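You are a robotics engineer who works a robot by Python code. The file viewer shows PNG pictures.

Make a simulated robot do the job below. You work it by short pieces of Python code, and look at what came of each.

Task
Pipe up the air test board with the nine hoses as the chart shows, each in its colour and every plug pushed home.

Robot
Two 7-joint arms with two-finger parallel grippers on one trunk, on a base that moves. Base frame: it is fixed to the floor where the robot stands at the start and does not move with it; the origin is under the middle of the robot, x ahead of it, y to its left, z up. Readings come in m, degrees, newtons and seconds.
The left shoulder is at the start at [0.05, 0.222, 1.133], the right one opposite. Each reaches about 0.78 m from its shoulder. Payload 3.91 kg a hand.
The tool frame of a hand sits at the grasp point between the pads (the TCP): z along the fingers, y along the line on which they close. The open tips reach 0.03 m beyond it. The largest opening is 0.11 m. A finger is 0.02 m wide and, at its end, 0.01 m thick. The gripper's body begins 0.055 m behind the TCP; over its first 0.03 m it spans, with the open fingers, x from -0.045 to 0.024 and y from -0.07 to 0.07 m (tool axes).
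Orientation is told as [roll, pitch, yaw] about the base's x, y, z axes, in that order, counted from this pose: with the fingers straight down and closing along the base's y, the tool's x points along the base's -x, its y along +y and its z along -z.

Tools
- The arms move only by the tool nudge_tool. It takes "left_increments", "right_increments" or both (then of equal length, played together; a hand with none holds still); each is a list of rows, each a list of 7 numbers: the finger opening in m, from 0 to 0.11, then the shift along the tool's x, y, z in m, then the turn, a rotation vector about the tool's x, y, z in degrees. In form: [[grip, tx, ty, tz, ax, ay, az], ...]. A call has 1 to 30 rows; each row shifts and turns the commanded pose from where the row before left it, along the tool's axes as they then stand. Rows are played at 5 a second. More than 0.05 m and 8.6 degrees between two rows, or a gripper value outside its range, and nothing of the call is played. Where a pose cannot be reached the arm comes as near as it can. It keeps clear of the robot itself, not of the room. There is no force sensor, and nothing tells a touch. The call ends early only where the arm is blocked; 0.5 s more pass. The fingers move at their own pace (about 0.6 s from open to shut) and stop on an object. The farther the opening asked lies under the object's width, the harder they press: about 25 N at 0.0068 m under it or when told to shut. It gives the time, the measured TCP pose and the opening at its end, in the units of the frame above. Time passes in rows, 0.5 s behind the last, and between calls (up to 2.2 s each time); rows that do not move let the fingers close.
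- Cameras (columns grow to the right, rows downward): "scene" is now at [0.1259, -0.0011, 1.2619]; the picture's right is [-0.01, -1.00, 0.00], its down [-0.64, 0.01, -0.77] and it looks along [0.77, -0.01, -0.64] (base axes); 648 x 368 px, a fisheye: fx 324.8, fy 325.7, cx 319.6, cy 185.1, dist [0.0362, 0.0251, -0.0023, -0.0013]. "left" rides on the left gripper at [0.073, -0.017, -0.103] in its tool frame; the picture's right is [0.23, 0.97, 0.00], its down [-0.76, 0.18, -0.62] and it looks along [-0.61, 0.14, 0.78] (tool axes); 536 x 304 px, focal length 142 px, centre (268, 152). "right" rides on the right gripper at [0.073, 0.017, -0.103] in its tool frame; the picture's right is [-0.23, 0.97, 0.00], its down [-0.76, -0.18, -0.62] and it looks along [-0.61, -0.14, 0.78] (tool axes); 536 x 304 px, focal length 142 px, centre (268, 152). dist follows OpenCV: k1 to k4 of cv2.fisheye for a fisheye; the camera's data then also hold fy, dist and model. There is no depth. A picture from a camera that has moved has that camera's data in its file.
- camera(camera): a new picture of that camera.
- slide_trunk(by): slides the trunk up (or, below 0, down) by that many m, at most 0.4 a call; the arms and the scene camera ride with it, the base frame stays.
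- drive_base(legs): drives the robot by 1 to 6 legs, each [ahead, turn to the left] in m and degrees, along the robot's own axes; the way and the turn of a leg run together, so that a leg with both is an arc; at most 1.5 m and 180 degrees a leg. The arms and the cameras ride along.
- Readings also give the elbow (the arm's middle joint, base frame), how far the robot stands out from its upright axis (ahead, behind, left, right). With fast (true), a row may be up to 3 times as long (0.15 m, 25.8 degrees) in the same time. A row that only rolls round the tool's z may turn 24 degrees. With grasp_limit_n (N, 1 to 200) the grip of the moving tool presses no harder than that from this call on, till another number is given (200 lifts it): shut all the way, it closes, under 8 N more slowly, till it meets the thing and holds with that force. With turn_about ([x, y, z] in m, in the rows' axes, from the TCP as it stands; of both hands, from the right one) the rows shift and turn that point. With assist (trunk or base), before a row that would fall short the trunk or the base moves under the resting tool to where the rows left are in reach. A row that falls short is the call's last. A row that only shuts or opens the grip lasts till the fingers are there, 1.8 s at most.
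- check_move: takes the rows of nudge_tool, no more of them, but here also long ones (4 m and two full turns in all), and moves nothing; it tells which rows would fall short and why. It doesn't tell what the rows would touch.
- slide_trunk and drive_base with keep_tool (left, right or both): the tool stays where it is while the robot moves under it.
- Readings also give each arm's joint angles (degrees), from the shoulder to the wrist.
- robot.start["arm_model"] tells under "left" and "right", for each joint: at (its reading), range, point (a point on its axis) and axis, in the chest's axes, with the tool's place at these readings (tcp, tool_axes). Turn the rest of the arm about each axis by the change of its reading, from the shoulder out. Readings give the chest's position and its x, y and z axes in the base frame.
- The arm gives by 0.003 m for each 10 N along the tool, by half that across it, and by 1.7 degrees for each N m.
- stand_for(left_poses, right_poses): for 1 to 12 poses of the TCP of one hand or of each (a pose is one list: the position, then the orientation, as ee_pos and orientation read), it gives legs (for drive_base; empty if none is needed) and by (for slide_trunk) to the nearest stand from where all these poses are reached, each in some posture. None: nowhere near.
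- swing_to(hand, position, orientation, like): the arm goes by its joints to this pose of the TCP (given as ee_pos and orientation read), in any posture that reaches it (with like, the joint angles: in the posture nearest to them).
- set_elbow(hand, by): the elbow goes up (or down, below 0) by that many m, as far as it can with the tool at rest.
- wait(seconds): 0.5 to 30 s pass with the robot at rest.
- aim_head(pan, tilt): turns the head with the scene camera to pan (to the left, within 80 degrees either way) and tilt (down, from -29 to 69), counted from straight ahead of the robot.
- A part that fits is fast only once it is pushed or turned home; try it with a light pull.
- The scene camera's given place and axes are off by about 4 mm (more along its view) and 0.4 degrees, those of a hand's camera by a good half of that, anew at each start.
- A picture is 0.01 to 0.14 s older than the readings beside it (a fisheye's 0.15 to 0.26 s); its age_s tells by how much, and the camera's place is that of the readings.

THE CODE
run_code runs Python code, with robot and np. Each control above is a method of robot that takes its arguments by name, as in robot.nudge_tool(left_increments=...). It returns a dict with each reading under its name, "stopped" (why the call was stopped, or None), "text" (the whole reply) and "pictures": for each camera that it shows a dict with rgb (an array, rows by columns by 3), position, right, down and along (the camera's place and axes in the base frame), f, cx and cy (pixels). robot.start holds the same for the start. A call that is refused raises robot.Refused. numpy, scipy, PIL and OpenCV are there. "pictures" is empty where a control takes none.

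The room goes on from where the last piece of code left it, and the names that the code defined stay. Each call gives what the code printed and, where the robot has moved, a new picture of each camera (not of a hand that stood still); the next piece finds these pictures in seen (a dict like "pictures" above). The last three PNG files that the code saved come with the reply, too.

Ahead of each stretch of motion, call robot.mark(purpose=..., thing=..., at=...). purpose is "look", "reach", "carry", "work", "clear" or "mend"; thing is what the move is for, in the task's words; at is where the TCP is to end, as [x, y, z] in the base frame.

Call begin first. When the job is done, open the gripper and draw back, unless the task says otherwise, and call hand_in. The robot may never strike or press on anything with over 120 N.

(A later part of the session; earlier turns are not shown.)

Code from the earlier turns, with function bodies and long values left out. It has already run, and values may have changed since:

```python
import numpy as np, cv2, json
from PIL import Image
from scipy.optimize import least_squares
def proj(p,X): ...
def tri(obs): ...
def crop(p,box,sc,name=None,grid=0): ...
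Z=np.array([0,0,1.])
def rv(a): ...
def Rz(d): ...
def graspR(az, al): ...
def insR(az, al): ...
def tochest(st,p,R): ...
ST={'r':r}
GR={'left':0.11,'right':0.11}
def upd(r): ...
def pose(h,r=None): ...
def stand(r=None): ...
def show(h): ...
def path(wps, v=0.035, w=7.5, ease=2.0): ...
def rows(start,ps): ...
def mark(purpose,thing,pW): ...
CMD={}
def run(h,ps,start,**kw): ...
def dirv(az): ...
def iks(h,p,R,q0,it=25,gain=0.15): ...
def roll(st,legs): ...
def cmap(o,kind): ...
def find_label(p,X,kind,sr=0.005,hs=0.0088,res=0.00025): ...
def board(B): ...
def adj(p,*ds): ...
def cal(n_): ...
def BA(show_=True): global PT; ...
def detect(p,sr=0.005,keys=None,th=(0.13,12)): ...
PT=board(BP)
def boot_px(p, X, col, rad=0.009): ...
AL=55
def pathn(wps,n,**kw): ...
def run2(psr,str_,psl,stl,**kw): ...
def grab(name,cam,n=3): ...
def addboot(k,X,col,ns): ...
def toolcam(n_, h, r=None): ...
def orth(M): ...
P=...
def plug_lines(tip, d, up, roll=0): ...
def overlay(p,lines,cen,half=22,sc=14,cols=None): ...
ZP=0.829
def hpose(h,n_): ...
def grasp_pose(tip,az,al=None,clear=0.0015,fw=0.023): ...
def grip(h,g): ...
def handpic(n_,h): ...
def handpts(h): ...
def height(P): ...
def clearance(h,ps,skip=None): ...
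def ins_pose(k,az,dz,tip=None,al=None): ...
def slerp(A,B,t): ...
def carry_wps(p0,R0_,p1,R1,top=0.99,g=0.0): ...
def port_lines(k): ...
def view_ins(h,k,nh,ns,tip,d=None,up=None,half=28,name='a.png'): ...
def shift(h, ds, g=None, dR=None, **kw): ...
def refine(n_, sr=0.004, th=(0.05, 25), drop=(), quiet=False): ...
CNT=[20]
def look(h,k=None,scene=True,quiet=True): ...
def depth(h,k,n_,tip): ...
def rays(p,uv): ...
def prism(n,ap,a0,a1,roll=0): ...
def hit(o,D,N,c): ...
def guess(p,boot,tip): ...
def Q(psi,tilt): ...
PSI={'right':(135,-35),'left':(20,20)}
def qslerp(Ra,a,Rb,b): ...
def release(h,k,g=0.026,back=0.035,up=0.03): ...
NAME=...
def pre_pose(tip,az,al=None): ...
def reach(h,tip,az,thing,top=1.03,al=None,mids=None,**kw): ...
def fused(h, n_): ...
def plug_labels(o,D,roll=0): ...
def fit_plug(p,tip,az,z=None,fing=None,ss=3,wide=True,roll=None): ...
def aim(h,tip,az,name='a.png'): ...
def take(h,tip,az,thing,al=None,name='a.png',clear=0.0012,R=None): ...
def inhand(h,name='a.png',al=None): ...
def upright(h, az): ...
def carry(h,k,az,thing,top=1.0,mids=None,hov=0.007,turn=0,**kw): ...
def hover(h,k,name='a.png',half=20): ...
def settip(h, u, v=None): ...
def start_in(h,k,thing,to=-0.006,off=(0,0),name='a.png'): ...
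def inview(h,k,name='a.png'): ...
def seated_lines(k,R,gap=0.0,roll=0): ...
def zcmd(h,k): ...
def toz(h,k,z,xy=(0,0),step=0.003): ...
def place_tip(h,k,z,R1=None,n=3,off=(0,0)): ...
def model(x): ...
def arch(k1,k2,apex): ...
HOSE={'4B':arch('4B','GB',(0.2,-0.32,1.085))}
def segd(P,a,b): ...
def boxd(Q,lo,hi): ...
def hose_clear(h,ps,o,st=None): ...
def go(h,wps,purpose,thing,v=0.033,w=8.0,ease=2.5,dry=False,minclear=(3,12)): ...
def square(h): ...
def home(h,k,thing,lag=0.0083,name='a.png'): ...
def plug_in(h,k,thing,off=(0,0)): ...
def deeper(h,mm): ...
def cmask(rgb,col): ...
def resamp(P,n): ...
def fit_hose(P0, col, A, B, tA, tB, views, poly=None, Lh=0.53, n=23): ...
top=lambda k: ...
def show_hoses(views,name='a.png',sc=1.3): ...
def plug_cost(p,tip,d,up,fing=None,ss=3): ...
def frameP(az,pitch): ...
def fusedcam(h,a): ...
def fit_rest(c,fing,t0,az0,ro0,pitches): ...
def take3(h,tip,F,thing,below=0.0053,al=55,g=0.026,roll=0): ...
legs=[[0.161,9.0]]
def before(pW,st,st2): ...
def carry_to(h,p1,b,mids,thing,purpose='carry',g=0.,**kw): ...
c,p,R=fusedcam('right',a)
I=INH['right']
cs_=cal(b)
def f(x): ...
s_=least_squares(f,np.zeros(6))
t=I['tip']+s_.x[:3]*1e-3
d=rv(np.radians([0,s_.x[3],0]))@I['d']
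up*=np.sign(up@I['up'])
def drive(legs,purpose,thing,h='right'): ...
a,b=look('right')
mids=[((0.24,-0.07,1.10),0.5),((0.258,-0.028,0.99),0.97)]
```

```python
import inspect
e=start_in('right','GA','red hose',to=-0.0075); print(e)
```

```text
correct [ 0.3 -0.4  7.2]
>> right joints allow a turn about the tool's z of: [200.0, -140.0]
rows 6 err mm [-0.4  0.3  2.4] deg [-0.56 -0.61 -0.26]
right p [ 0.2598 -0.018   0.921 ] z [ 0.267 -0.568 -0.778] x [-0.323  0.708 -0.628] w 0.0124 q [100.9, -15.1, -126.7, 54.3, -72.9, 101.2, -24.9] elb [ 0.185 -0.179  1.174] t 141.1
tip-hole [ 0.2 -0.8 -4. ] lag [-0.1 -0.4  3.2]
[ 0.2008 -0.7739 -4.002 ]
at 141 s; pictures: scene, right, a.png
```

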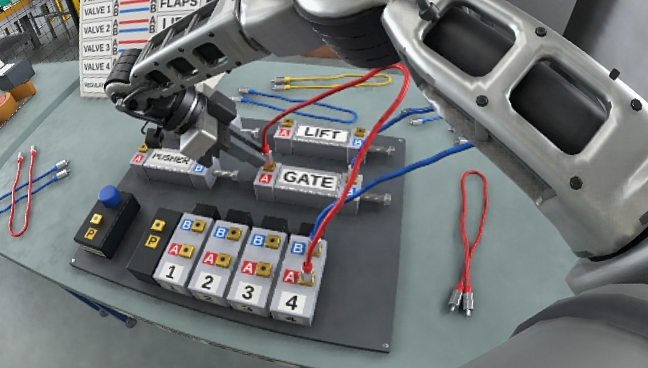

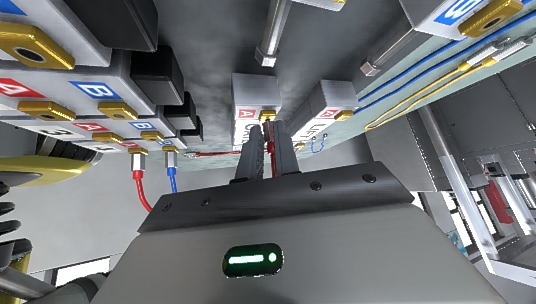

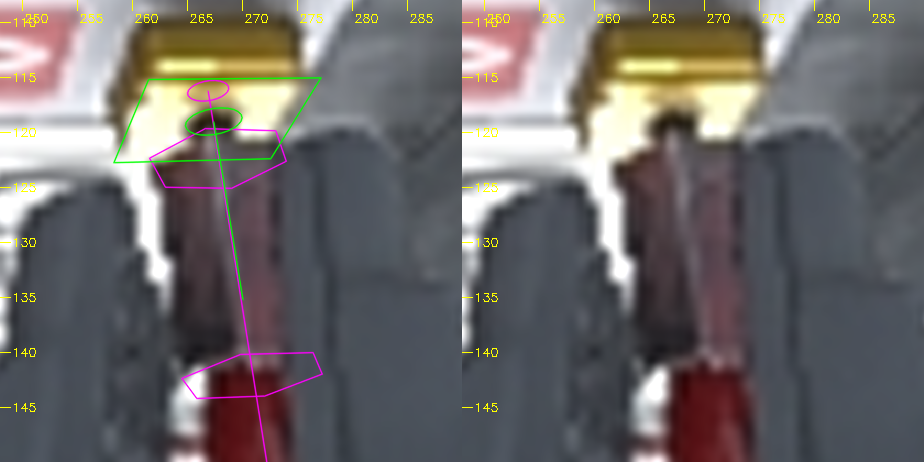

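```python
def home(h,k,thing,lag=0.0083,name='a.png',pull=0.0015):
    p,R=CMD[h]; z0=zcmd(h,k); dz=-0.008-lag-z0
    mark('work',thing+' plug home in '+NAME[k]+', then a light pull',p+[0,0,dz+lag])
    shift(h,[[0,0,dz*f] for f in(0.33,0.64,0.87,1,1,1)]+[[0,0,dz+x] for x in(0.004,0.008,lag+pull)]); return inview(h,k,name)
e=home('right','GA','red hose'); print(e)
```

```text
>> right joints allow a turn about the tool's z of: [200.0, -140.0]
rows 9 err mm [ 0.9  0.6 -4.2] deg [-0.21  0.06 -0.13]
right p [ 0.261  -0.0177  0.9154] z [ 0.259 -0.563 -0.785] x [-0.332  0.711 -0.62 ] w 0.0124 q [100.4, -14.9, -126.7, 54.3, -72.9, 100.7, -25.0] elb [ 0.184 -0.177  1.172] t 143.3
tip-hole [ 0.3 -0.5 -9.8] lag [ 0.3 -0.4 -3.4]
[ 0.3114 -0.5311 -9.8349]
at 143 s; pictures: scene, right, a.png
```

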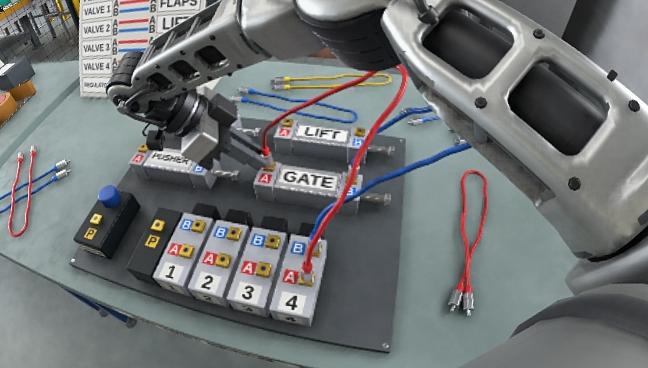

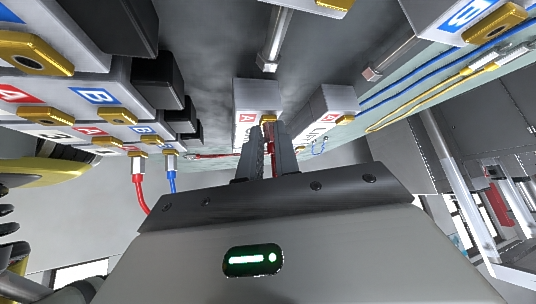

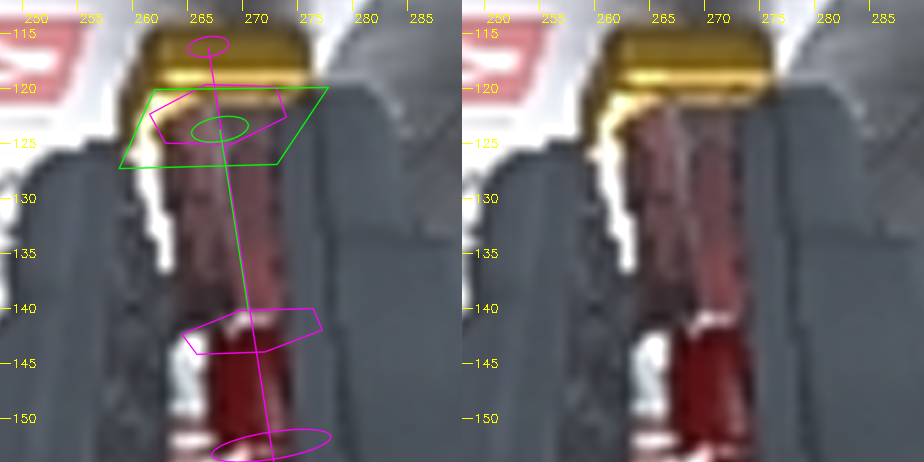

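```python
h='right'; release(h,'GA'); a,b=look(h); CMD[h]=fused(h,a)[:2]
ims=[overlay(cal(a),seated_lines('GA',CMD[h][1]),PT['hGA']+[0,0,0.012],22,10),overlay(cal(a),[],PT['hGA']+[0,0,0.012],22,10)]
Image.fromarray(np.hstack(ims)).save('a.png')
print(a,b)
```

```text
>> right joints allow a turn about the tool's z of: [200.0, -140.0]
rows 5 err mm [-1.8  0.3 -2.7] deg [-0.21  0.06 -0.13]
right p [0.2493 0.0017 0.9744] z [ 0.259 -0.563 -0.785] x [-0.332  0.711 -0.62 ] w 0.0264 q [105.3, -17.8, -123.0, 49.6, -70.7, 107.2, -28.1] elb [ 0.169 -0.167  1.195] t 145.3
R58 S58
at 145 s; pictures: scene, right, a.png
```

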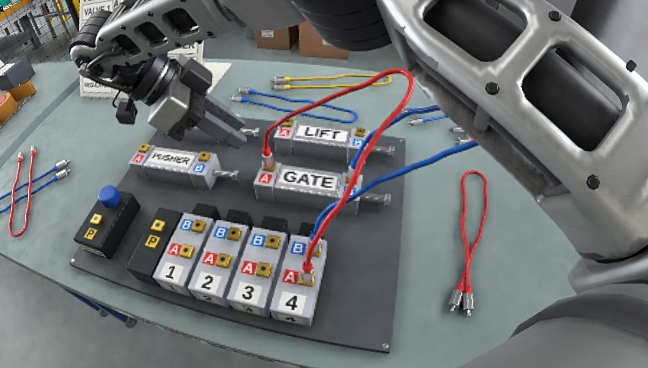

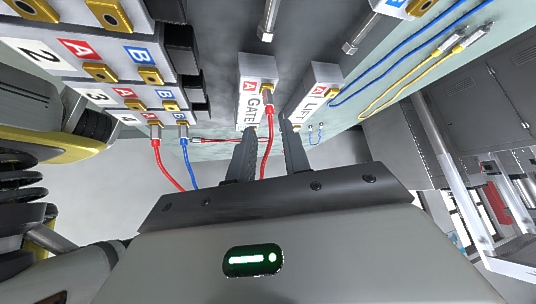

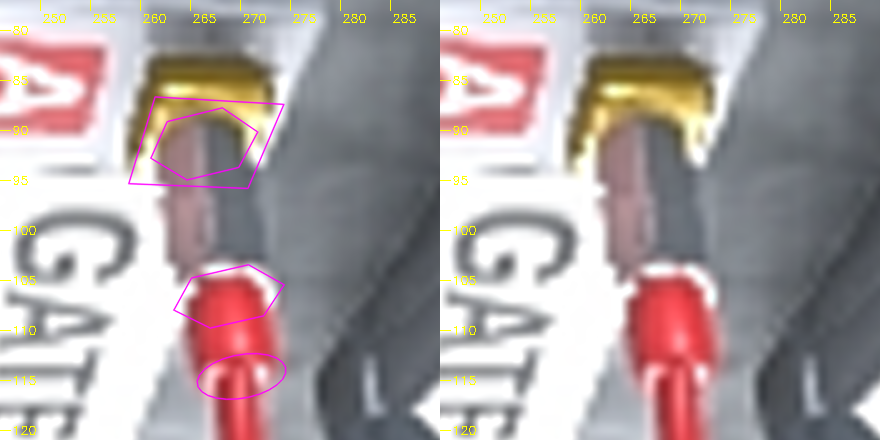

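```python
grab('Lx1','left',2); refine('Lx1',quiet=True)
views=[cal('S58'),cal('R58'),cal('Lx1')]
poly=np.array([(308,262),(320,235),(345,195),(370,150),(395,115),(411,85),(409,72),(398,68),(380,77),(330,100),(280,117),(266,132),(266,147)],float)
best=None
for ap in [(0.17,-0.2,1.09),(0.13,-0.22,1.08)]:
    P=fit_hose(arch('4A','GA',ap),'red',top('4A'),top('GA'),Z,Z,views,(cal('S58'),poly)); print(P[::3].round(3).tolist())
HOSE['4A']=P
show_hoses(views,'a.png',1.2)
```

```text
Traceback (most recent call last):
  File "code86", line 6, in <module>
    P=fit_hose(arch('4A','GA',ap),'red',top('4A'),top('GA'),Z,Z,views,(cal('S58'),poly)); print(P[::3].round(3).tolist())
  File "code70", line 9, in fit_hose
    P0,_=resamp(P0,n); DT=[ndi.distance_transform_edt(~cmask(v['rgb'],col))-ndi.distance_transform_edt(cmask(v['rgb'],col))*0.5 for v in views]; ds=Lh/(n-1)
                                                       ~~~~~^^^^^^^^^^^^^^
  File "code70", line 4, in cmask
    return {'r':(R_>1.5*G+15)&(R_>1.5*B+15)&(G<B+22),'b':(B>1.5*R_+20)&(B>G+22),'y':(R_>B+70)&(G>B+55)&(G>0.68*R_)}[col]
           ~~~~~~~~~~~~~~~~~~~~~~~~~~~~~~~~~~~~~~~~~~~~~~~~~~~~~~~~~~~~~~~~~~~~~~~~~~~~~~~~~~~~~~~~~~~~~~~~~~~~~~~~^^^^^
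KeyError: 'red'
at 145 s; pictures: none, as the robot has not moved
```

```python
for ap in [(0.17,-0.2,1.09),(0.13,-0.22,1.08)]:
    P=fit_hose(arch('4A','GA',ap),'r',top('4A'),top('GA'),Z,Z,views,(cal('S58'),poly)); print(P[::3].round(3).tolist())
HOSE['4A']=P
show_hoses(views,'a.png',1.2)
print(HOSE['4B'][::3].round(3).tolist())
```

```text
[[0.099, -0.144, 0.916], [0.108, -0.155, 0.954], [0.128, -0.169, 0.986], [0.151, -0.185, 1.016], [0.179, -0.2, 1.041], [0.21, -0.218, 1.06], [0.247, -0.228, 1.071], [0.283, -0.215, 1.062], [0.294, -0.187, 1.037], [0.287, -0.153, 1.016], [0.274, -0.117, 1.001], [0.269, -0.082, 0.984], [0.269, -0.054, 0.954], [0.272, -0.043, 0.916]]
[[0.099, -0.144, 0.916], [0.11, -0.155, 0.953], [0.129, -0.17, 0.986], [0.155, -0.185, 1.014], [0.184, -0.201, 1.037], [0.216, -0.218, 1.055], [0.254, -0.229, 1.066], [0.29, -0.217, 1.059], [0.302, -0.189, 1.034], [0.294, -0.155, 1.014], [0.279, -0.12, 1.0], [0.271, -0.083, 0.983], [0.271, -0.055, 0.954], [0.272, -0.043, 0.916]]
[[0.141, -0.144, 0.916], [0.145, -0.157, 0.954], [0.15, -0.18, 0.987], [0.157, -0.209, 1.014], [0.16, -0.241, 1.039], [0.163, -0.275, 1.061], [0.169, -0.308, 1.082], [0.202, -0.308, 1.092], [0.218, -0.276, 1.074], [0.231, -0.244, 1.053], [0.243, -0.217, 1.025], [0.255, -0.196, 0.992], [0.266, -0.183, 0.955], [0.272, -0.175, 0.916]]
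at 145 s; pictures: none, as the robot has not moved
```

```python
show_hoses(views,'hs.png',1.2)
import os; print(os.getcwd())
```

```text
/workdir/runs/start0
at 145 s; pictures: none, as the robot has not moved
```

```python
print(os.path.getsize('hs.png'),Image.open('hs.png').size)
show_hoses([views[0],views[2]],'a.png',1.0)
```

```text
1024750 (2064, 442)
at 145 s; pictures: a.png
```

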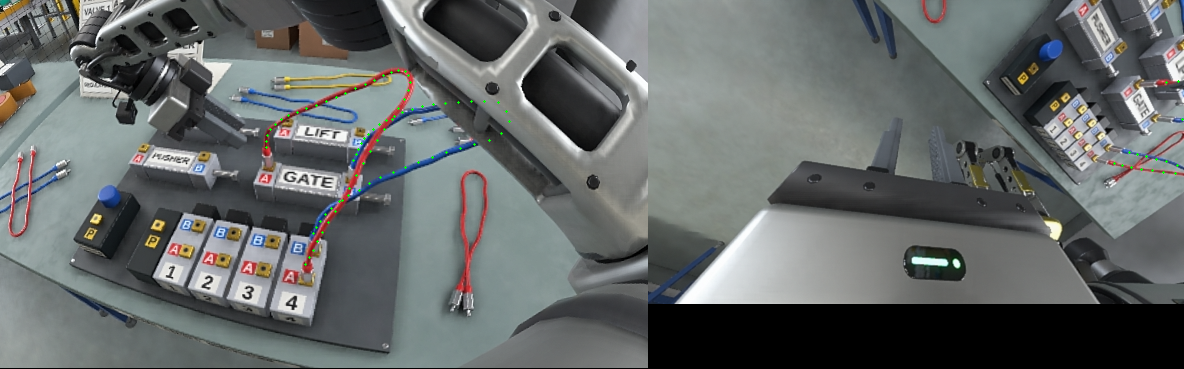

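```python
h='right'
Bf1=np.r_[np.array([0.535,-0.274])+0.023*dirv(123)[:2],ZP]; Bf2=np.r_[np.array([0.505,-0.293])+0.023*dirv(123)[:2],ZP]
L=plug_lines(Bf1,dirv(123),Z,0)+plug_lines(Bf2,dirv(123),Z,0)
Image.fromarray(np.hstack([overlay(cal('S58'),L,np.array([0.52,-0.29,ZP]),40,6),overlay(cal('R58'),L,np.array([0.52,-0.29,ZP]),20,12)])).save('a.png')
st=stand(); print(st,PSI[h])
def tryq(h,p,R,st,q0,n=6):
    q,e=iks(h,*tochest(st,p,R),np.array(q0,float))
    for i in range(n):
        if e>5e-4: q,e=iks(h,*tochest(st,p,R),q)
    return q,e
q0=ST['r']['right_joint angles']
for dz in (0,-0.04,-0.08):
    for az in (90,95,100,105,110):
        c=np.array([0.505,-0.293,0]); gP,gR=grasp_pose(c+0.023*dirv(az),az,55,0.0012)
        s=st+[0,0,0,dz]; q,e=tryq(h,gP,gR,s,[70,10,-110,30,-70,100,-40]); print(dz,az,q.round(0),round(e,4))
```

```text
[-0.1683 -0.2275 29.5374  1.133 ] (115, -35)
0 90 [ 63.  58. -81.  47. -31.  65. -97.] 0.0001
0 95 [  64.   53.  -80.   37.  -32.   73. -102.] 0.0001
0 100 [  66.   46.  -80.   23.  -34.   83. -107.] 0.0002
0 105 [  69.   35.  -84.    5.  -34.   95. -116.] 0.0075
0 110 [  70.   34.  -39.    5.  -82.  100. -118.] 0.0226
-0.04 90 [ 68.  62. -82.  53. -33.  65. -92.] 0.0001
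-0.04 95 [ 69.  58. -82.  45. -34.  73. -96.] 0.0001
-0.04 100 [  70.   52.  -81.   35.  -35.   81. -101.] 0.0002
-0.04 105 [  72.   44.  -81.   18.  -37.   92. -108.] 0.0002
-0.04 110 [  75.   34.  -79.    5.  -43.  103. -117.] 0.0105
-0.08 90 [ 73.  65. -83.  57. -35.  66. -87.] 0.0
-0.08 95 [ 74.  61. -83.  50. -35.  73. -91.] 0.0
-0.08 100 [ 75.  56. -82.  41. -36.  81. -96.] 0.0001
-0.08 105 [  76.   50.  -82.   29.  -37.   90. -101.] 0.0
-0.08 110 [  78.   39.  -82.    8.  -41.  102. -110.] 0.0033
at 145 s; pictures: a.png
```

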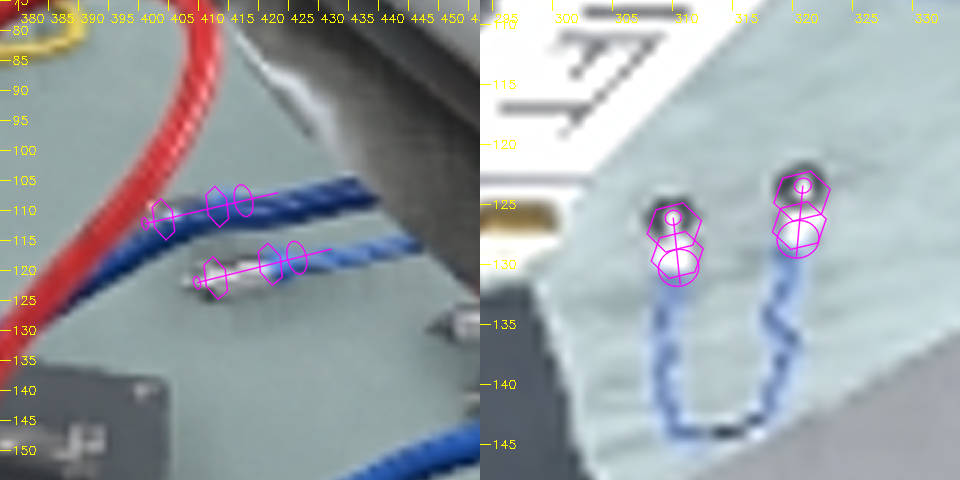

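```python
def inspose(k,az,al=55,hov=0.0):
    R=insR(az,al); tipT=np.array([-0.01,0,0.03])+graspR(0,al).T@np.array([0.023,0,0.0053]); return PT['h'+k]+[0,0,hov]-R@tipT,R
for k,azs in (('LB',(-70,-80,-90,-100,-110,-120)),('2B',(-20,-35,-50,-65,-80))):
  for az in azs:
    p,R=inspose(k,az,hov=-0.008); q,e=tryq(h,p,R,st,q0); print(k,az,q.round(0),round(e,4),clearance(h,[(p,R,0)]).ravel(),end=' '); hose_clear(h,[(p,R,0)],[(q,e)])
tipv=np.r_[np.array([0.505,-0.293])+0.023*dirv(100)[:2],ZP]
reach(h,tipv,100,'blue hose',mids=[((0.30,0.01,1.045),0.12),((0.42,-0.10,1.06),0.45),((0.49,-0.27,1.0),0.85)],dry=True)
```

```text
LB -70 [ 104.   14. -127.   73.  -83.   94.  -29.] 0.0 [ 3 56] to hoses: hand [1] arm [30]
LB -80 [ 102.   13. -127.   65.  -79.   97.  -25.] 0.0 [ 3 54] to hoses: hand [8] arm [21]
LB -90 [  99.   11. -126.   57.  -75.  100.  -22.] 0.0 [ 3 54] to hoses: hand [18] arm [13]
LB -100 [  97.   10. -125.   49.  -72.  103.  -18.] 0.0002 [ 3 62] to hoses: hand [26] arm [5]
LB -110 [  95.    9. -125.   41.  -68.  106.  -14.] 0.0002 [ 3 62] to hoses: hand [36] arm [-2]
LB -120 [  93.    7. -124.   33.  -65.  109.  -10.] 0.0 [ 3 62] to hoses: hand [45] arm [-10]
2B -20 [ 110.  -15. -117.   98.  -88.   89.  -23.] 0.0 [ 3 62] to hoses: hand [67] arm [76]
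2B -35 [ 107.  -17. -116.   89.  -81.   94.  -16.] 0.0 [ 3 59] to hoses: hand [81] arm [73]
2B -50 [ 104.  -18. -116.   80.  -75.   98.  -10.] 0.0 [ 3 56] to hoses: hand [95] arm [68]
2B -65 [ 102.  -18. -116.   72.  -70.  101.   -2.] 0.0 [ 3 53] to hoses: hand [101] arm [62]
2B -80 [  99.  -17. -116.   66.  -66.  103.    6.] 0.0002 [ 3 62] to hoses: hand [83] arm [55]
rows 21 clear [39 59] [20 20] sim end [  71.   51.  -86.   27.  -31.   86. -106.] max err 0.0002
to hoses: hand [35, 56, 80, 98, 95, 96, 105, 140, 186, 231, 249] arm [66, 69, 61, 48, 51, 68, 89, 104, 107, 96, 85]
NOT RUN: every row is in reach
at 145 s; pictures: scene
```

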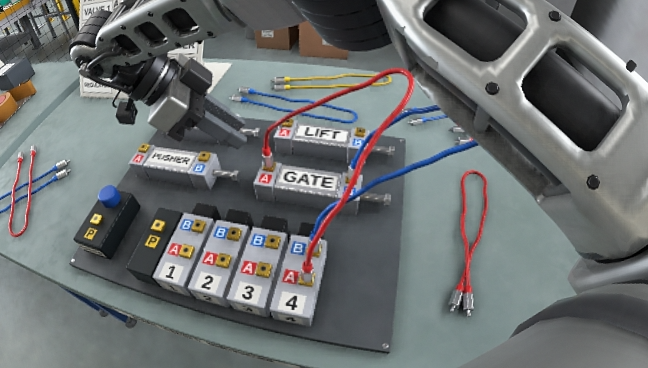

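```python
ok=reach(h,tipv,100,'blue hose',mids=[((0.30,0.01,1.04),0.12),((0.42,-0.10,1.05),0.45),((0.49,-0.27,0.99),0.85)])
if ok: t,az=aim(h,Bf2,123)
```

```text
rows 20 clear [39 59] [19 19] sim end [  71.   51.  -86.   27.  -31.   86. -105.] max err 0.0002
to hoses: hand [35, 56, 78, 98, 87, 91, 108, 154, 204, 244] arm [66, 68, 56, 44, 52, 72, 94, 106, 104, 88]
>> right joints allow a turn about the tool's z of: [280.0, -60.0]
rows 20 err mm [ 2.8 -0.7  2.5] deg [ 0.09 -0.51  0.01]
right p [ 0.5153 -0.3364  0.8891] z [-0.137  0.808 -0.574] x [-0.107  0.564  0.819] w 0.0264 q [72.7, 50.3, -89.6, 25.6, -28.3, 85.8, -106.7] elb [ 0.265 -0.489  1.071] t 149.8
spread [[-0.1, 0.3, -0.4], [-1.2, 0.3, 0.7]]
plug [ 0.4914 -0.2717  0.829 ] 121.8 9.06 roll 0 moved [-1.1  2.   0. ] -1.2
at 150 s; pictures: scene, right, a.png
```

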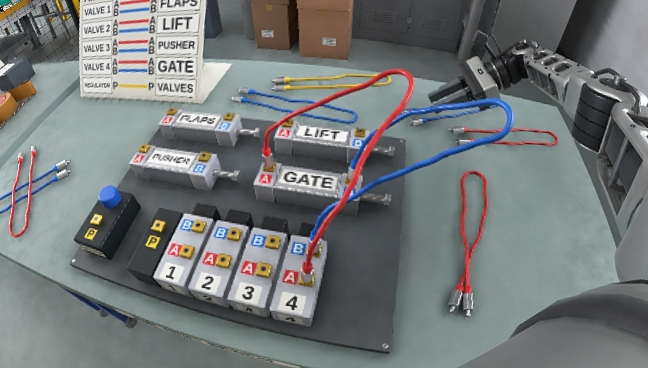

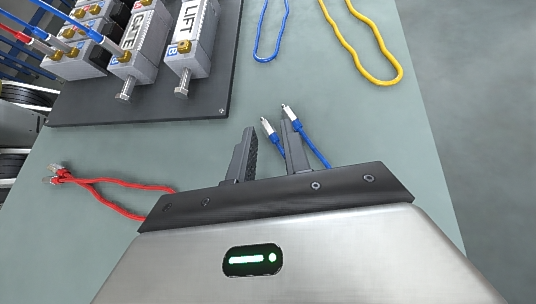

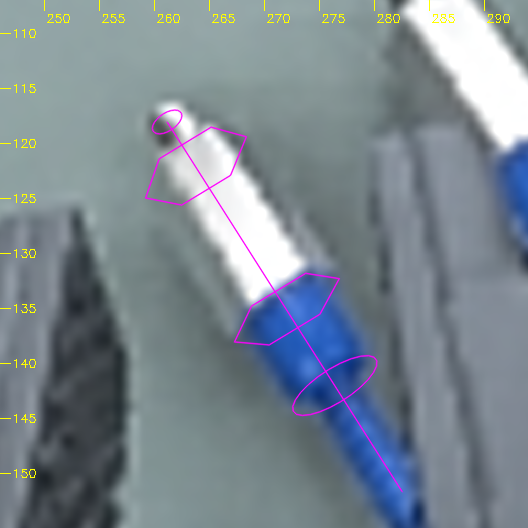

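```python
def take(h,tip,az,thing,al=None,name='a.png',clear=0.0012,R=None,azt=None,g=0.026,fw=0.023):
    if azt is not None: tip=tip-0.024*dirv(az)+0.024*dirv(azt); az=azt
    p0,R0_=CMD[h]; gP,gR=grasp_pose(tip,az,al,clear,fw); gR=gR if R is None else R
    wps=[(p0,R0_,GR[h]),(gP+[0,0,0.012]-0.005*dirv(az),gR,g),(gP,gR,g)]; ps=path(wps,v=0.013,ease=2); ps+=[ps[-1],(gP,gR,0.0)]
    tx=robot.check_move(**{h+'_increments':rows(wps[0],ps)})['text']
    if 'every row is in reach' not in tx: print('NOT RUN',tx); return
    mark('reach',thing,gP); run(h,ps,wps[0]); PSI[h]=(PSI[h][0]+(az-PSI[h][0]+180)%360-180,al or AL)
    inhand(h,name,al)
take(h,t,az,'blue hose',azt=100,g=0.029)
```

```text
>> right joints allow a turn about the tool's z of: [290.0, -60.0]
rows 8 err mm [0.3 0.5 0.6] deg [-0.12  0.1  -0.09]
right p [ 0.5075 -0.3092  0.8497] z [-0.142  0.806 -0.575] x [-0.097  0.567  0.818] w 0.0143 q [68.1, 47.1, -88.4, 25.7, -27.4, 81.3, -107.8] elb [ 0.262 -0.474  1.053] t 151.7
spread [[0.7, -0.9, 0.0], [-1.1, -0.4, 0.7]] corner above table mm 2.0
in hand [ 8.1  1.7 47.9] [0.575 0.006 0.818] roll -11 8.37 px [267.7 117. ]
at 152 s; pictures: scene, right, a.png
```

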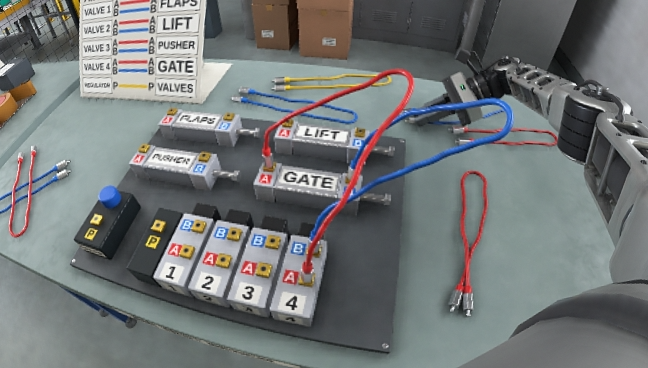

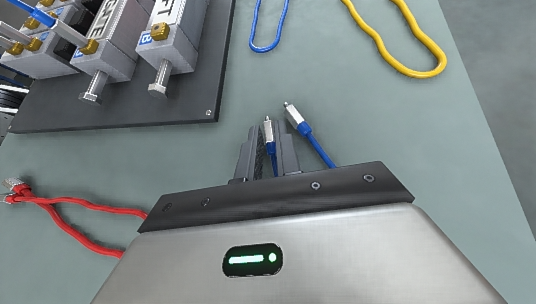

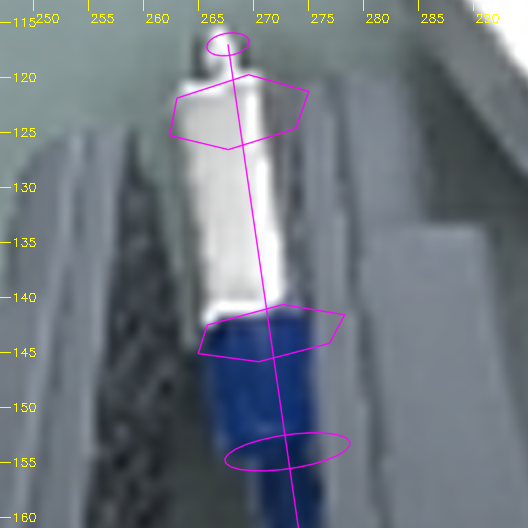

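```python
square(h); settip(h,267.3)
M=[((0.505,-0.305,0.905),0.06),((0.465,-0.225,0.995),0.55),((0.39,-0.155,0.968),0.97)]
carry(h,'LB',-85,'blue hose',mids=M,dry=True)
```

```text
rows 18 clear [ 5 26] [0 0] sim end [  96.   15. -113.   62.  -87.  107.  -23.] max err 0.0002
to hoses: hand [243, 223, 184, 139, 102, 75, 49, 20, 11] arm [76, 92, 104, 103, 90, 70, 44, 21, 9]
NOT RUN: every row is in reach
at 152 s; pictures: scene
```

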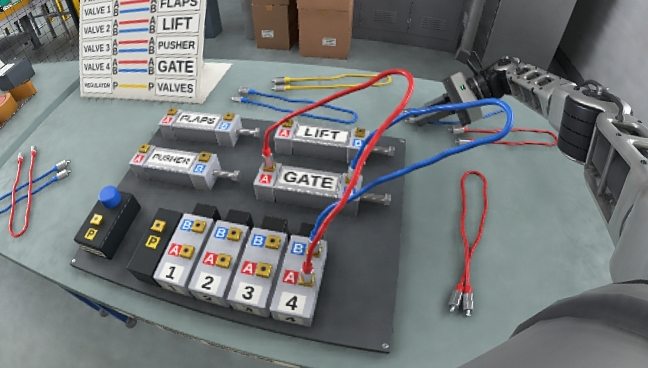

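```python
carry(h,'LB',-82,'blue hose',mids=M)
```

```text
rows 18 clear [ 5 26] [0 0] sim end [  96.   16. -113.   64.  -89.  106.  -24.] max err 0.0002
to hoses: hand [243, 223, 184, 139, 102, 73, 48, 19, 8] arm [76, 91, 104, 103, 90, 71, 45, 22, 11]
>> right joints allow a turn about the tool's z of: [200.0, -140.0]
rows 18 err mm [ 0.1  0.6 -0.8] deg [ 0.09  0.24 -0.28]
right p [ 0.3777 -0.154   0.9302] z [ 0.072 -0.569 -0.819] x [-0.113  0.811 -0.574] w 0.0143 q [103.0, 12.2, -126.2, 63.8, -76.7, 99.2, -24.8] elb [ 0.264 -0.295  1.188] t 155.7
marks ['lGB', 'lLB']
tip-hole mm [-0.8  0.2  6.4] axis [-0.004  0.002 -1.   ] hole px resid None
at 156 s; pictures: scene, right, a.png
```

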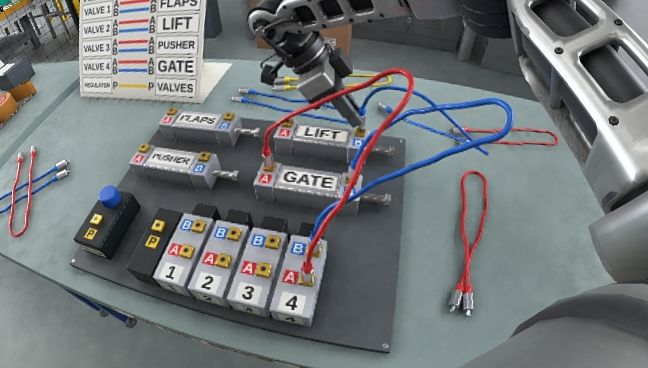

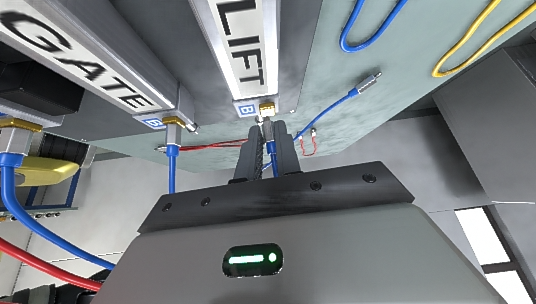

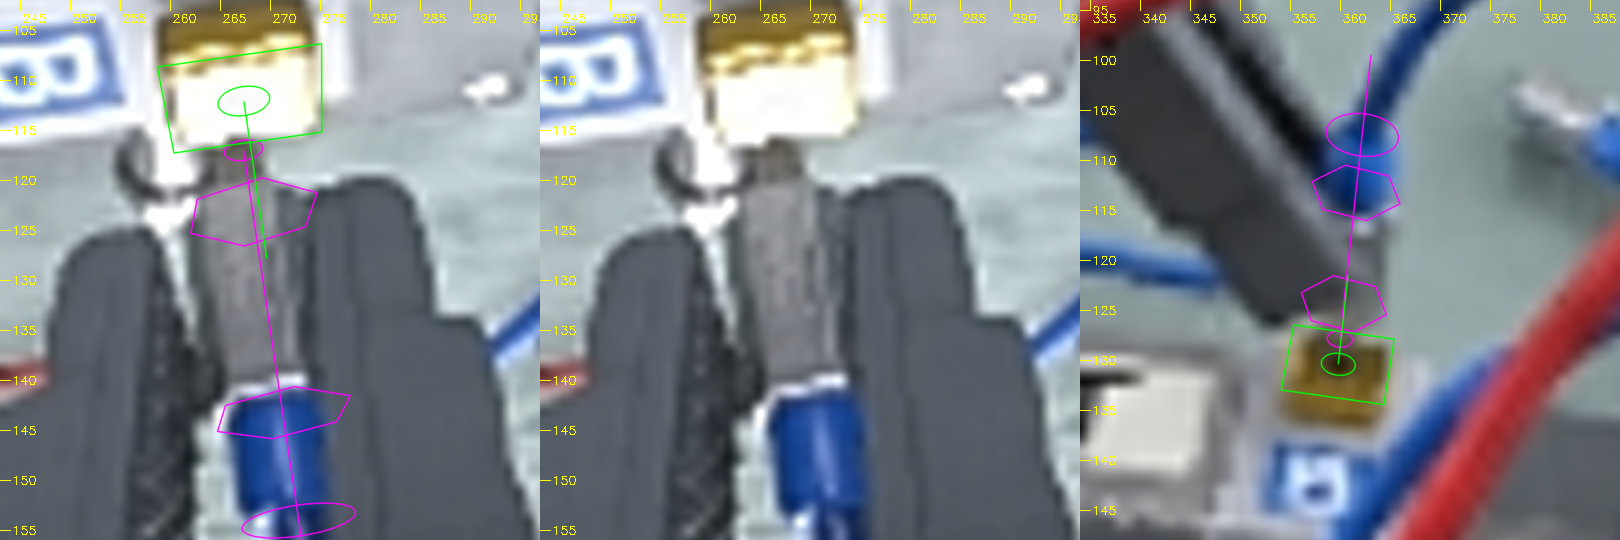

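```python
a='R%d'%CNT[0]; c=cal(a); print(a)
ims=[overlay(c,seated_lines('GB',CMD[h][1]),PT['hGB']+[0,0,0.012],26,11),overlay(c,[],PT['hGB']+[0,0,0.012],26,11),overlay(c,[],PT['h4B']+[0,0,0.008],32,9)[:572,:572]]
Image.fromarray(np.hstack([np.pad(i,((0,max(0,580-i.shape[0])),(0,0),(0,0)))[:580] for i in ims])).save('a.png')
```

```text
R61
at 156 s; pictures: a.png
```

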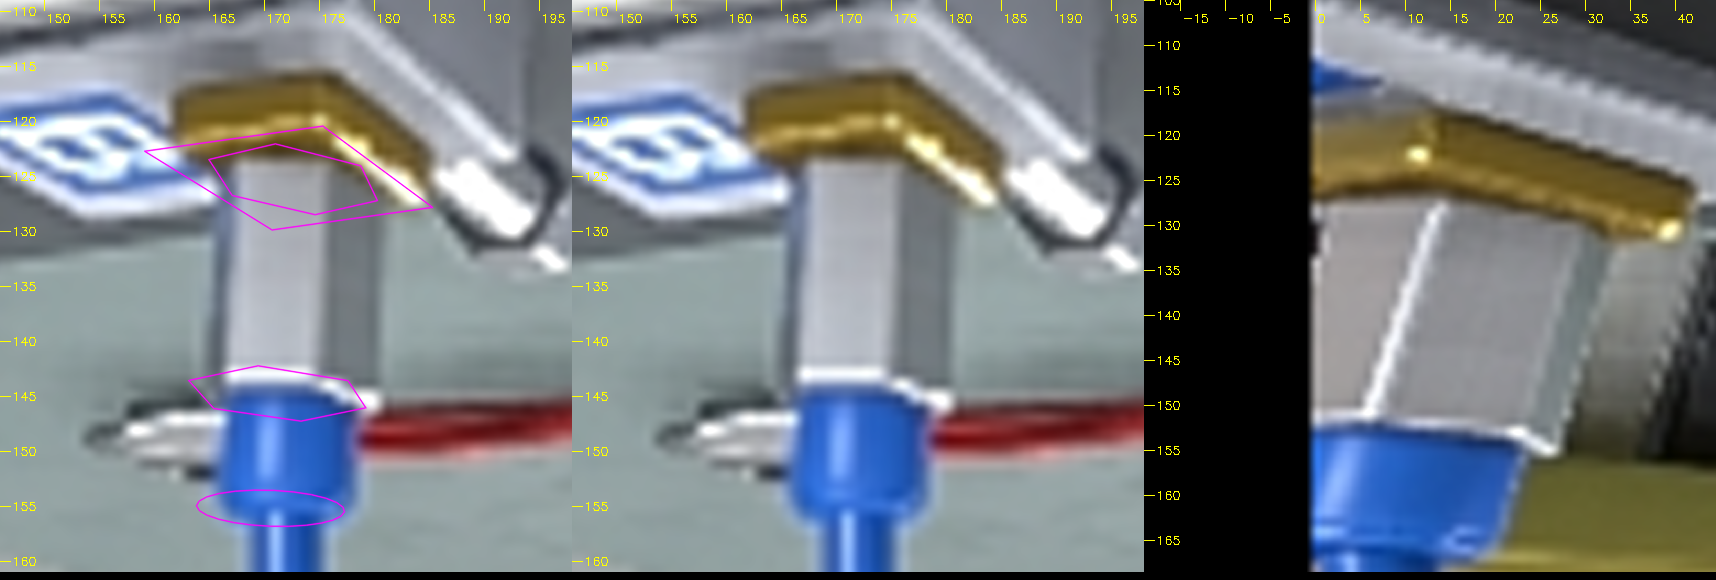

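```python
settip(h,267.0); plug_in(h,'LB','blue hose')
```

```text
correct [-1.2  0.2  6.4]
>> right joints allow a turn about the tool's z of: [200.0, -140.0]
rows 6 err mm [0.9 1.6 5. ] deg [-0.66  0.07 -0.15]
right p [ 0.3791 -0.1531  0.9216] z [ 0.071 -0.578 -0.813] x [-0.114  0.805 -0.582] w 0.0143 q [101.3, 11.3, -126.6, 61.7, -77.2, 99.0, -25.3] elb [ 0.261 -0.288  1.182] t 157.4
tip-hole [ 0.8 -0.  -2.7] lag [1.  0.6 4.5]
>> right joints allow a turn about the tool's z of: [200.0, -140.0]
rows 9 err mm [ 2.4  0.9 -2.2] deg [0.03 0.17 0.05]
right p [ 0.3806 -0.1538  0.9154] z [ 0.072 -0.568 -0.82 ] x [-0.118  0.812 -0.572] w 0.0143 q [101.7, 11.3, -128.0, 62.5, -76.1, 97.3, -25.2] elb [ 0.261 -0.289  1.181] t 159.3
tip-hole [ 0.6 -0.9 -8.5] lag [ 0.8 -0.7 -2.1]
at 159 s; pictures: scene, right, a.png, b.png
```

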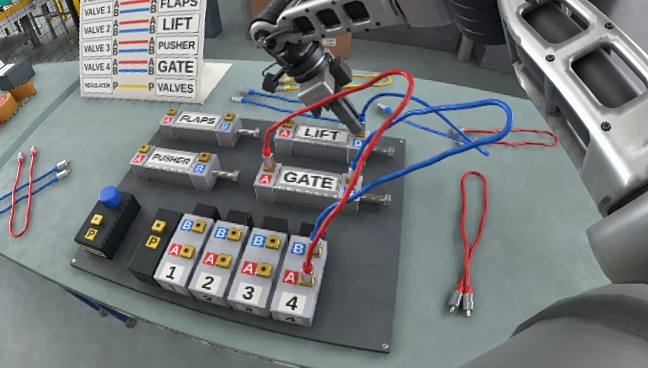

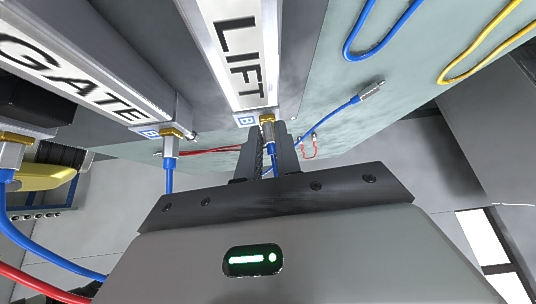

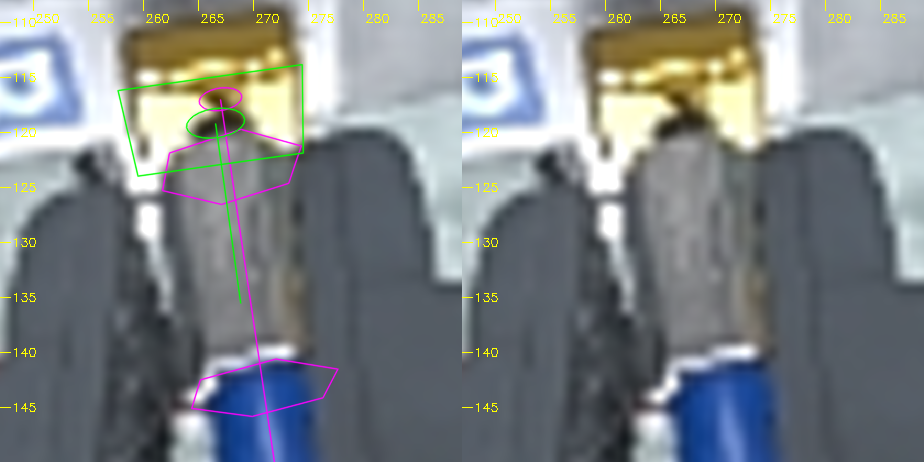

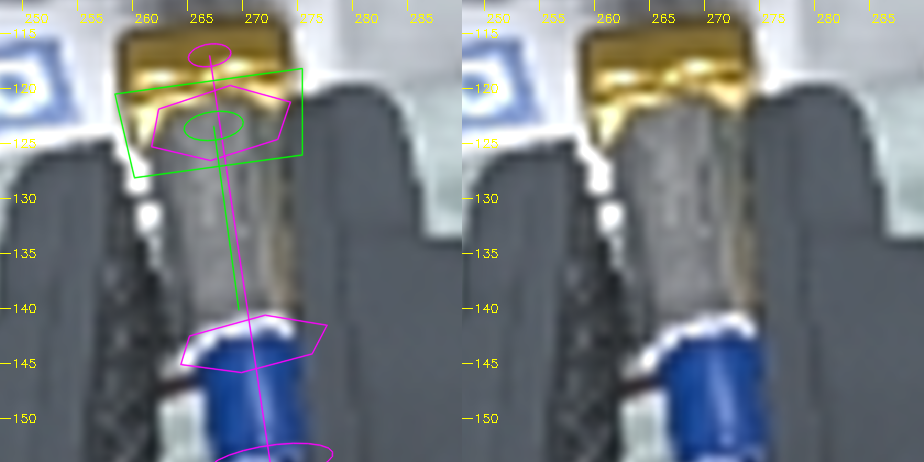

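```python
release(h,'LB'); a,b=look(h); CMD[h]=fused(h,a)[:2]; print(a,b)
Image.fromarray(np.hstack([np.array(Image.open(crop(cal(b),(360,70,520,170),5,'c.png') or 'c.png'))]) if False else cv2.resize(cal(b)['rgb'][70:180,350:520],None,fx=5,fy=5,interpolation=cv2.INTER_CUBIC)).save('a.png')
Image.fromarray(cv2.resize(cal(a)['rgb'][40:180,230:400],None,fx=5,fy=5,interpolation=cv2.INTER_CUBIC)).save('b.png')
```

```text
>> right joints allow a turn about the tool's z of: [200.0, -140.0]
rows 5 err mm [2.6 3.6 0.5] deg [-0.46  0.1  -0.05]
right p [ 0.3783 -0.1312  0.9768] z [ 0.072 -0.575 -0.815] x [-0.116  0.807 -0.579] w 0.0263 q [106.0, 7.9, -125.3, 57.2, -73.9, 104.4, -28.7] elb [ 0.248 -0.276  1.208] t 161.0
R64 S64
at 161 s; pictures: scene, right, a.png, b.png
```

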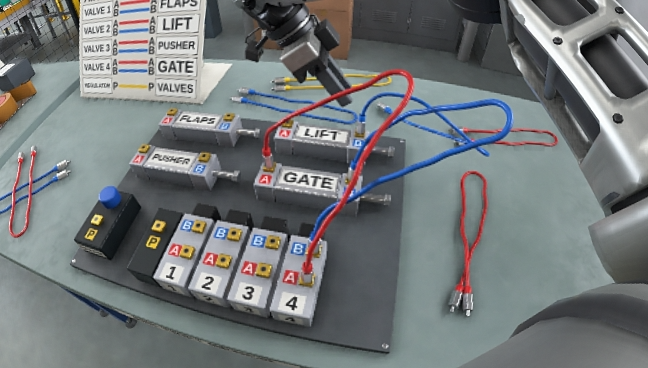

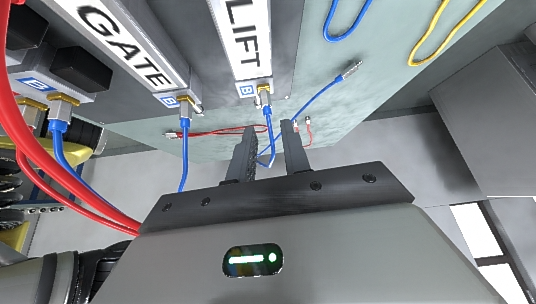

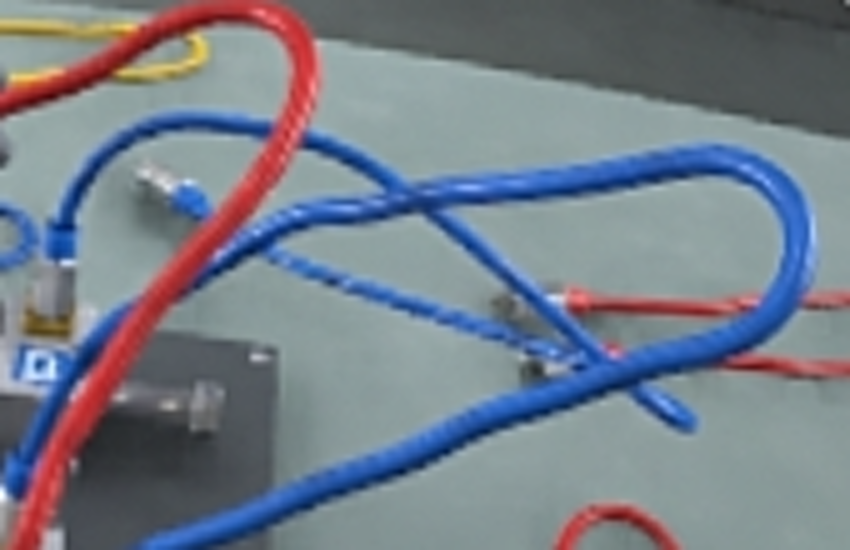

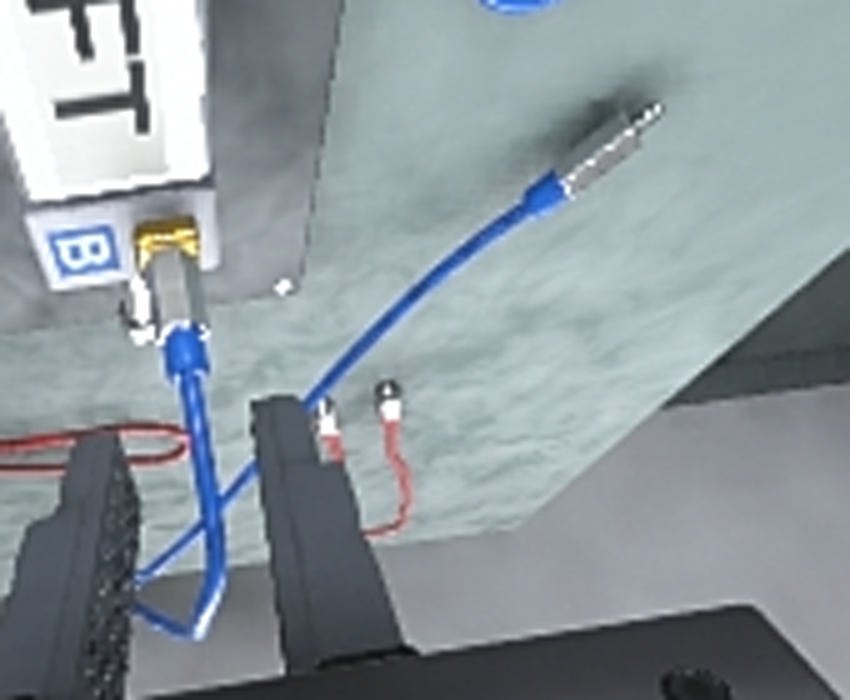

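```python
cR,p_,R_=fusedcam(h,'R64'); cS=cal('S64')
bootR=(230+545/5-.5,40+195/5-.5); tipR=(230+662/5-.5,40+106/5-.5); bootS=(350+190/5-.5,70+200/5-.5); tipS=(350+141/5-.5,70+168/5-.5)
B=tri([cR,cS],[bootR,bootS]) if 0 else None
t0,az0=guess(cR,bootR,tipR); print(t0,az0, guess(cS,bootS,tipS))
```

```text
(obs)
[ 0.5455 -0.1994  0.829 ] 53.84813155082644 (array([ 0.5513, -0.1957,  0.829 ]), np.float64(50.53570654118347))
at 161 s; pictures: none, as the robot has not moved
```

```python
B,e1=tri([(cR,bootR),(cS,bootS)]); T,e2=tri([(cR,tipR),(cS,tipS)]); print(B,e1,T,e2,np.linalg.norm(T-B))
out=fit_rest(cR,None,t0,az0,0,(0,5,10,15)) if 'plug_cost' in globals() else None
poly=np.array([(362,113),(366,103),(378,95),(392,94),(412,98),(432,110),(452,127),(472,143),(488,155),(478,147),(460,140),(440,132),(415,125),(402,120),(392,112)],float)
Aend=top('LB'); Bend=B-0.006*(T-B)/np.linalg.norm(T-B)
P0=np.array([Aend,Aend+[0,-0.02,0.05],[0.38,-0.29,0.97],[0.38,-0.39,0.92],[0.39,-0.42,0.87],[0.43,-0.34,0.85],Bend])
P=fit_hose(P0,'b',Aend,Bend,Z,-(T-B)/np.linalg.norm(T-B),[cR,cS],(cS,poly)); HOSE['LB']=P; print(P[::3].round(3).tolist()); show_hoses([cS,cR],'a.png',1.5)
```

```text
[ 0.5198 -0.2243  0.834 ] [[0.1, 0.2], [-0.1, 0.1]] [ 0.5519 -0.2019  0.8245] [[0.2, 0.2], [-0.1, 0.2]] 0.040341307299117064
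0 13.03 [ 0.5487 -0.1999  0.83  ] 49.3 25
5 13.01 [ 0.5489 -0.2007  0.8293] 42.5 26
10 12.89 [ 0.5494 -0.2029  0.8286] 34.2 23
15 12.08 [ 0.5472 -0.2018  0.8279] 30.1 32
[[0.382, -0.175, 0.916], [0.382, -0.191, 0.952], [0.375, -0.226, 0.97], [0.367, -0.265, 0.967], [0.356, -0.302, 0.953], [0.347, -0.337, 0.936], [0.351, -0.37, 0.913], [0.374, -0.392, 0.888], [0.407, -0.389, 0.867], [0.436, -0.367, 0.852], [0.457, -0.333, 0.843], [0.472, -0.296, 0.838], [0.49, -0.259, 0.836], [0.515, -0.228, 0.835]]
at 161 s; pictures: a.png
```

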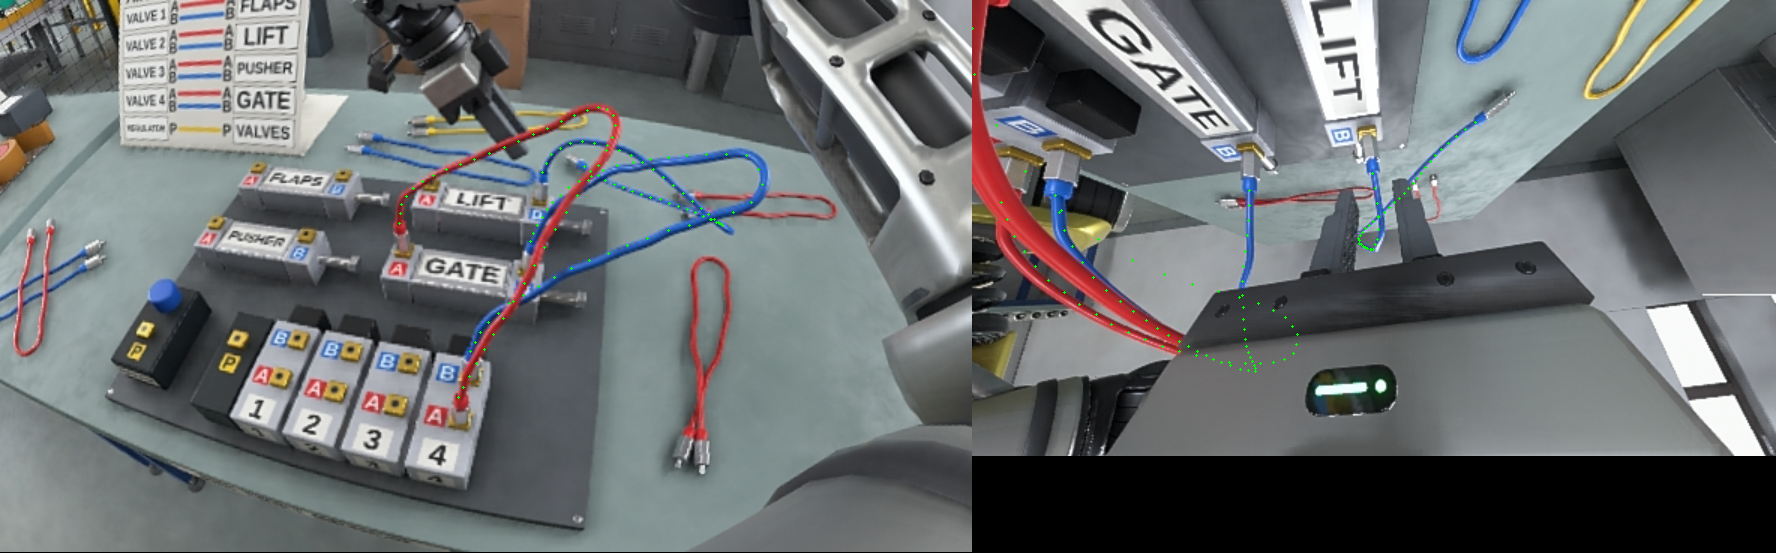

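```python
tip2=np.array([0.549,-0.202,0.828]); azp=35; azt=56
cc=tip2-0.024*dirv(azp); tipv=cc+0.024*dirv(azt); tipv[2]=ZP
reach(h,tipv,azt,'blue hose',al=48,mids=[((0.42,-0.115,1.02),0.16),((0.50,-0.19,0.995),0.7)],dry=True)
gP,gR=grasp_pose(tipv,azt,48); q,e=tryq(h,gP,gR,stand(),[80,40,-95,60,-40,70,-100]); print(q.round(0),e); hose_clear(h,[(gP,gR,0)],[(q,e)])
```

```text
rows 15 clear [42 62] [14 14] sim end [ 76.  66. -92.  84. -82.  27. -16.] max err 0.0001
to hoses: hand [35, 67, 78, 86, 67, 38, 25, 25] arm [36, 38, 38, 52, 76, 102, 88, 71]
NOT RUN: every row is in reach
[  88.   57. -119.   76.  -55.   14.  -33.] 0.00016172504327956617
to hoses: hand [4] arm [52]
at 161 s; pictures: scene
```

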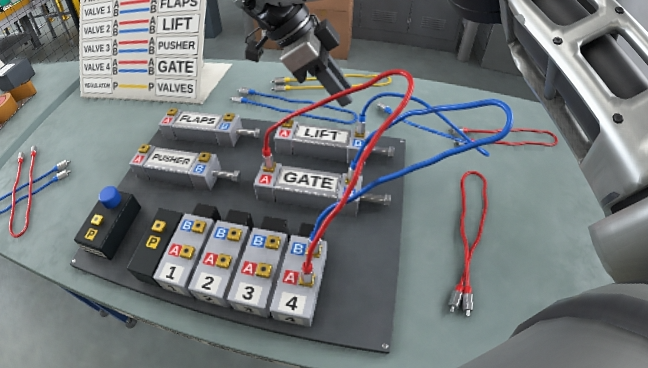

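```python
ok=reach(h,tipv,azt,'blue hose',al=48,mids=[((0.42,-0.115,1.02),0.16),((0.50,-0.19,0.995),0.7)])
a,b=look(h); c,p,R=fusedcam(h,a); CMD[h]=(p,R); print(a,b)
out=fit_rest(c,(p,R,ST['r'][h+'_gripper_width']),tip2,azp,20,(0,5,10,15,20))
ims=[overlay(c,plug_lines(o[1],o[2][:,0],o[2][:,2],-o[3]),o[1]-0.025*o[2][:,0],24,9) for o in (out[0],out[2],out[3])]+[overlay(c,[],out[2][1]-0.025*out[2][2][:,0],24,9)]
Image.fromarray(np.hstack(ims)).save('a.png')
```

```text
rows 15 clear [42 62] [14 14] sim end [ 76.  66. -92.  84. -82.  27. -16.] max err 0.0001
to hoses: hand [35, 67, 78, 86, 67, 38, 25, 25] arm [36, 38, 38, 52, 76, 102, 88, 71]
>> right joints allow a turn about the tool's z of: [230.0, -150.0]
rows 15 err mm [-0.5 -3.3 -0.1] deg [0.28 0.05 0.27]
right p [ 0.5082 -0.2497  0.8915] z [ 0.412  0.621 -0.667] x [0.372 0.553 0.745] w 0.0263 q [89.6, 65.1, -111.9, 84.5, -71.2, 20.7, -20.7] elb [ 0.239 -0.558  1.128] t 164.5
R65 S65
0 10.17 [ 0.5509 -0.2007  0.83  ] 38.5 28
5 10.04 [ 0.5507 -0.2015  0.8293] 38.7 26
10 9.73 [ 0.5492 -0.2018  0.8286] 40.5 29
15 9.91 [ 0.5475 -0.2018  0.8279] 42.6 33
20 10.36 [ 0.546  -0.2022  0.8273] 44.3 36
at 164 s; pictures: scene, right, a.png
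```

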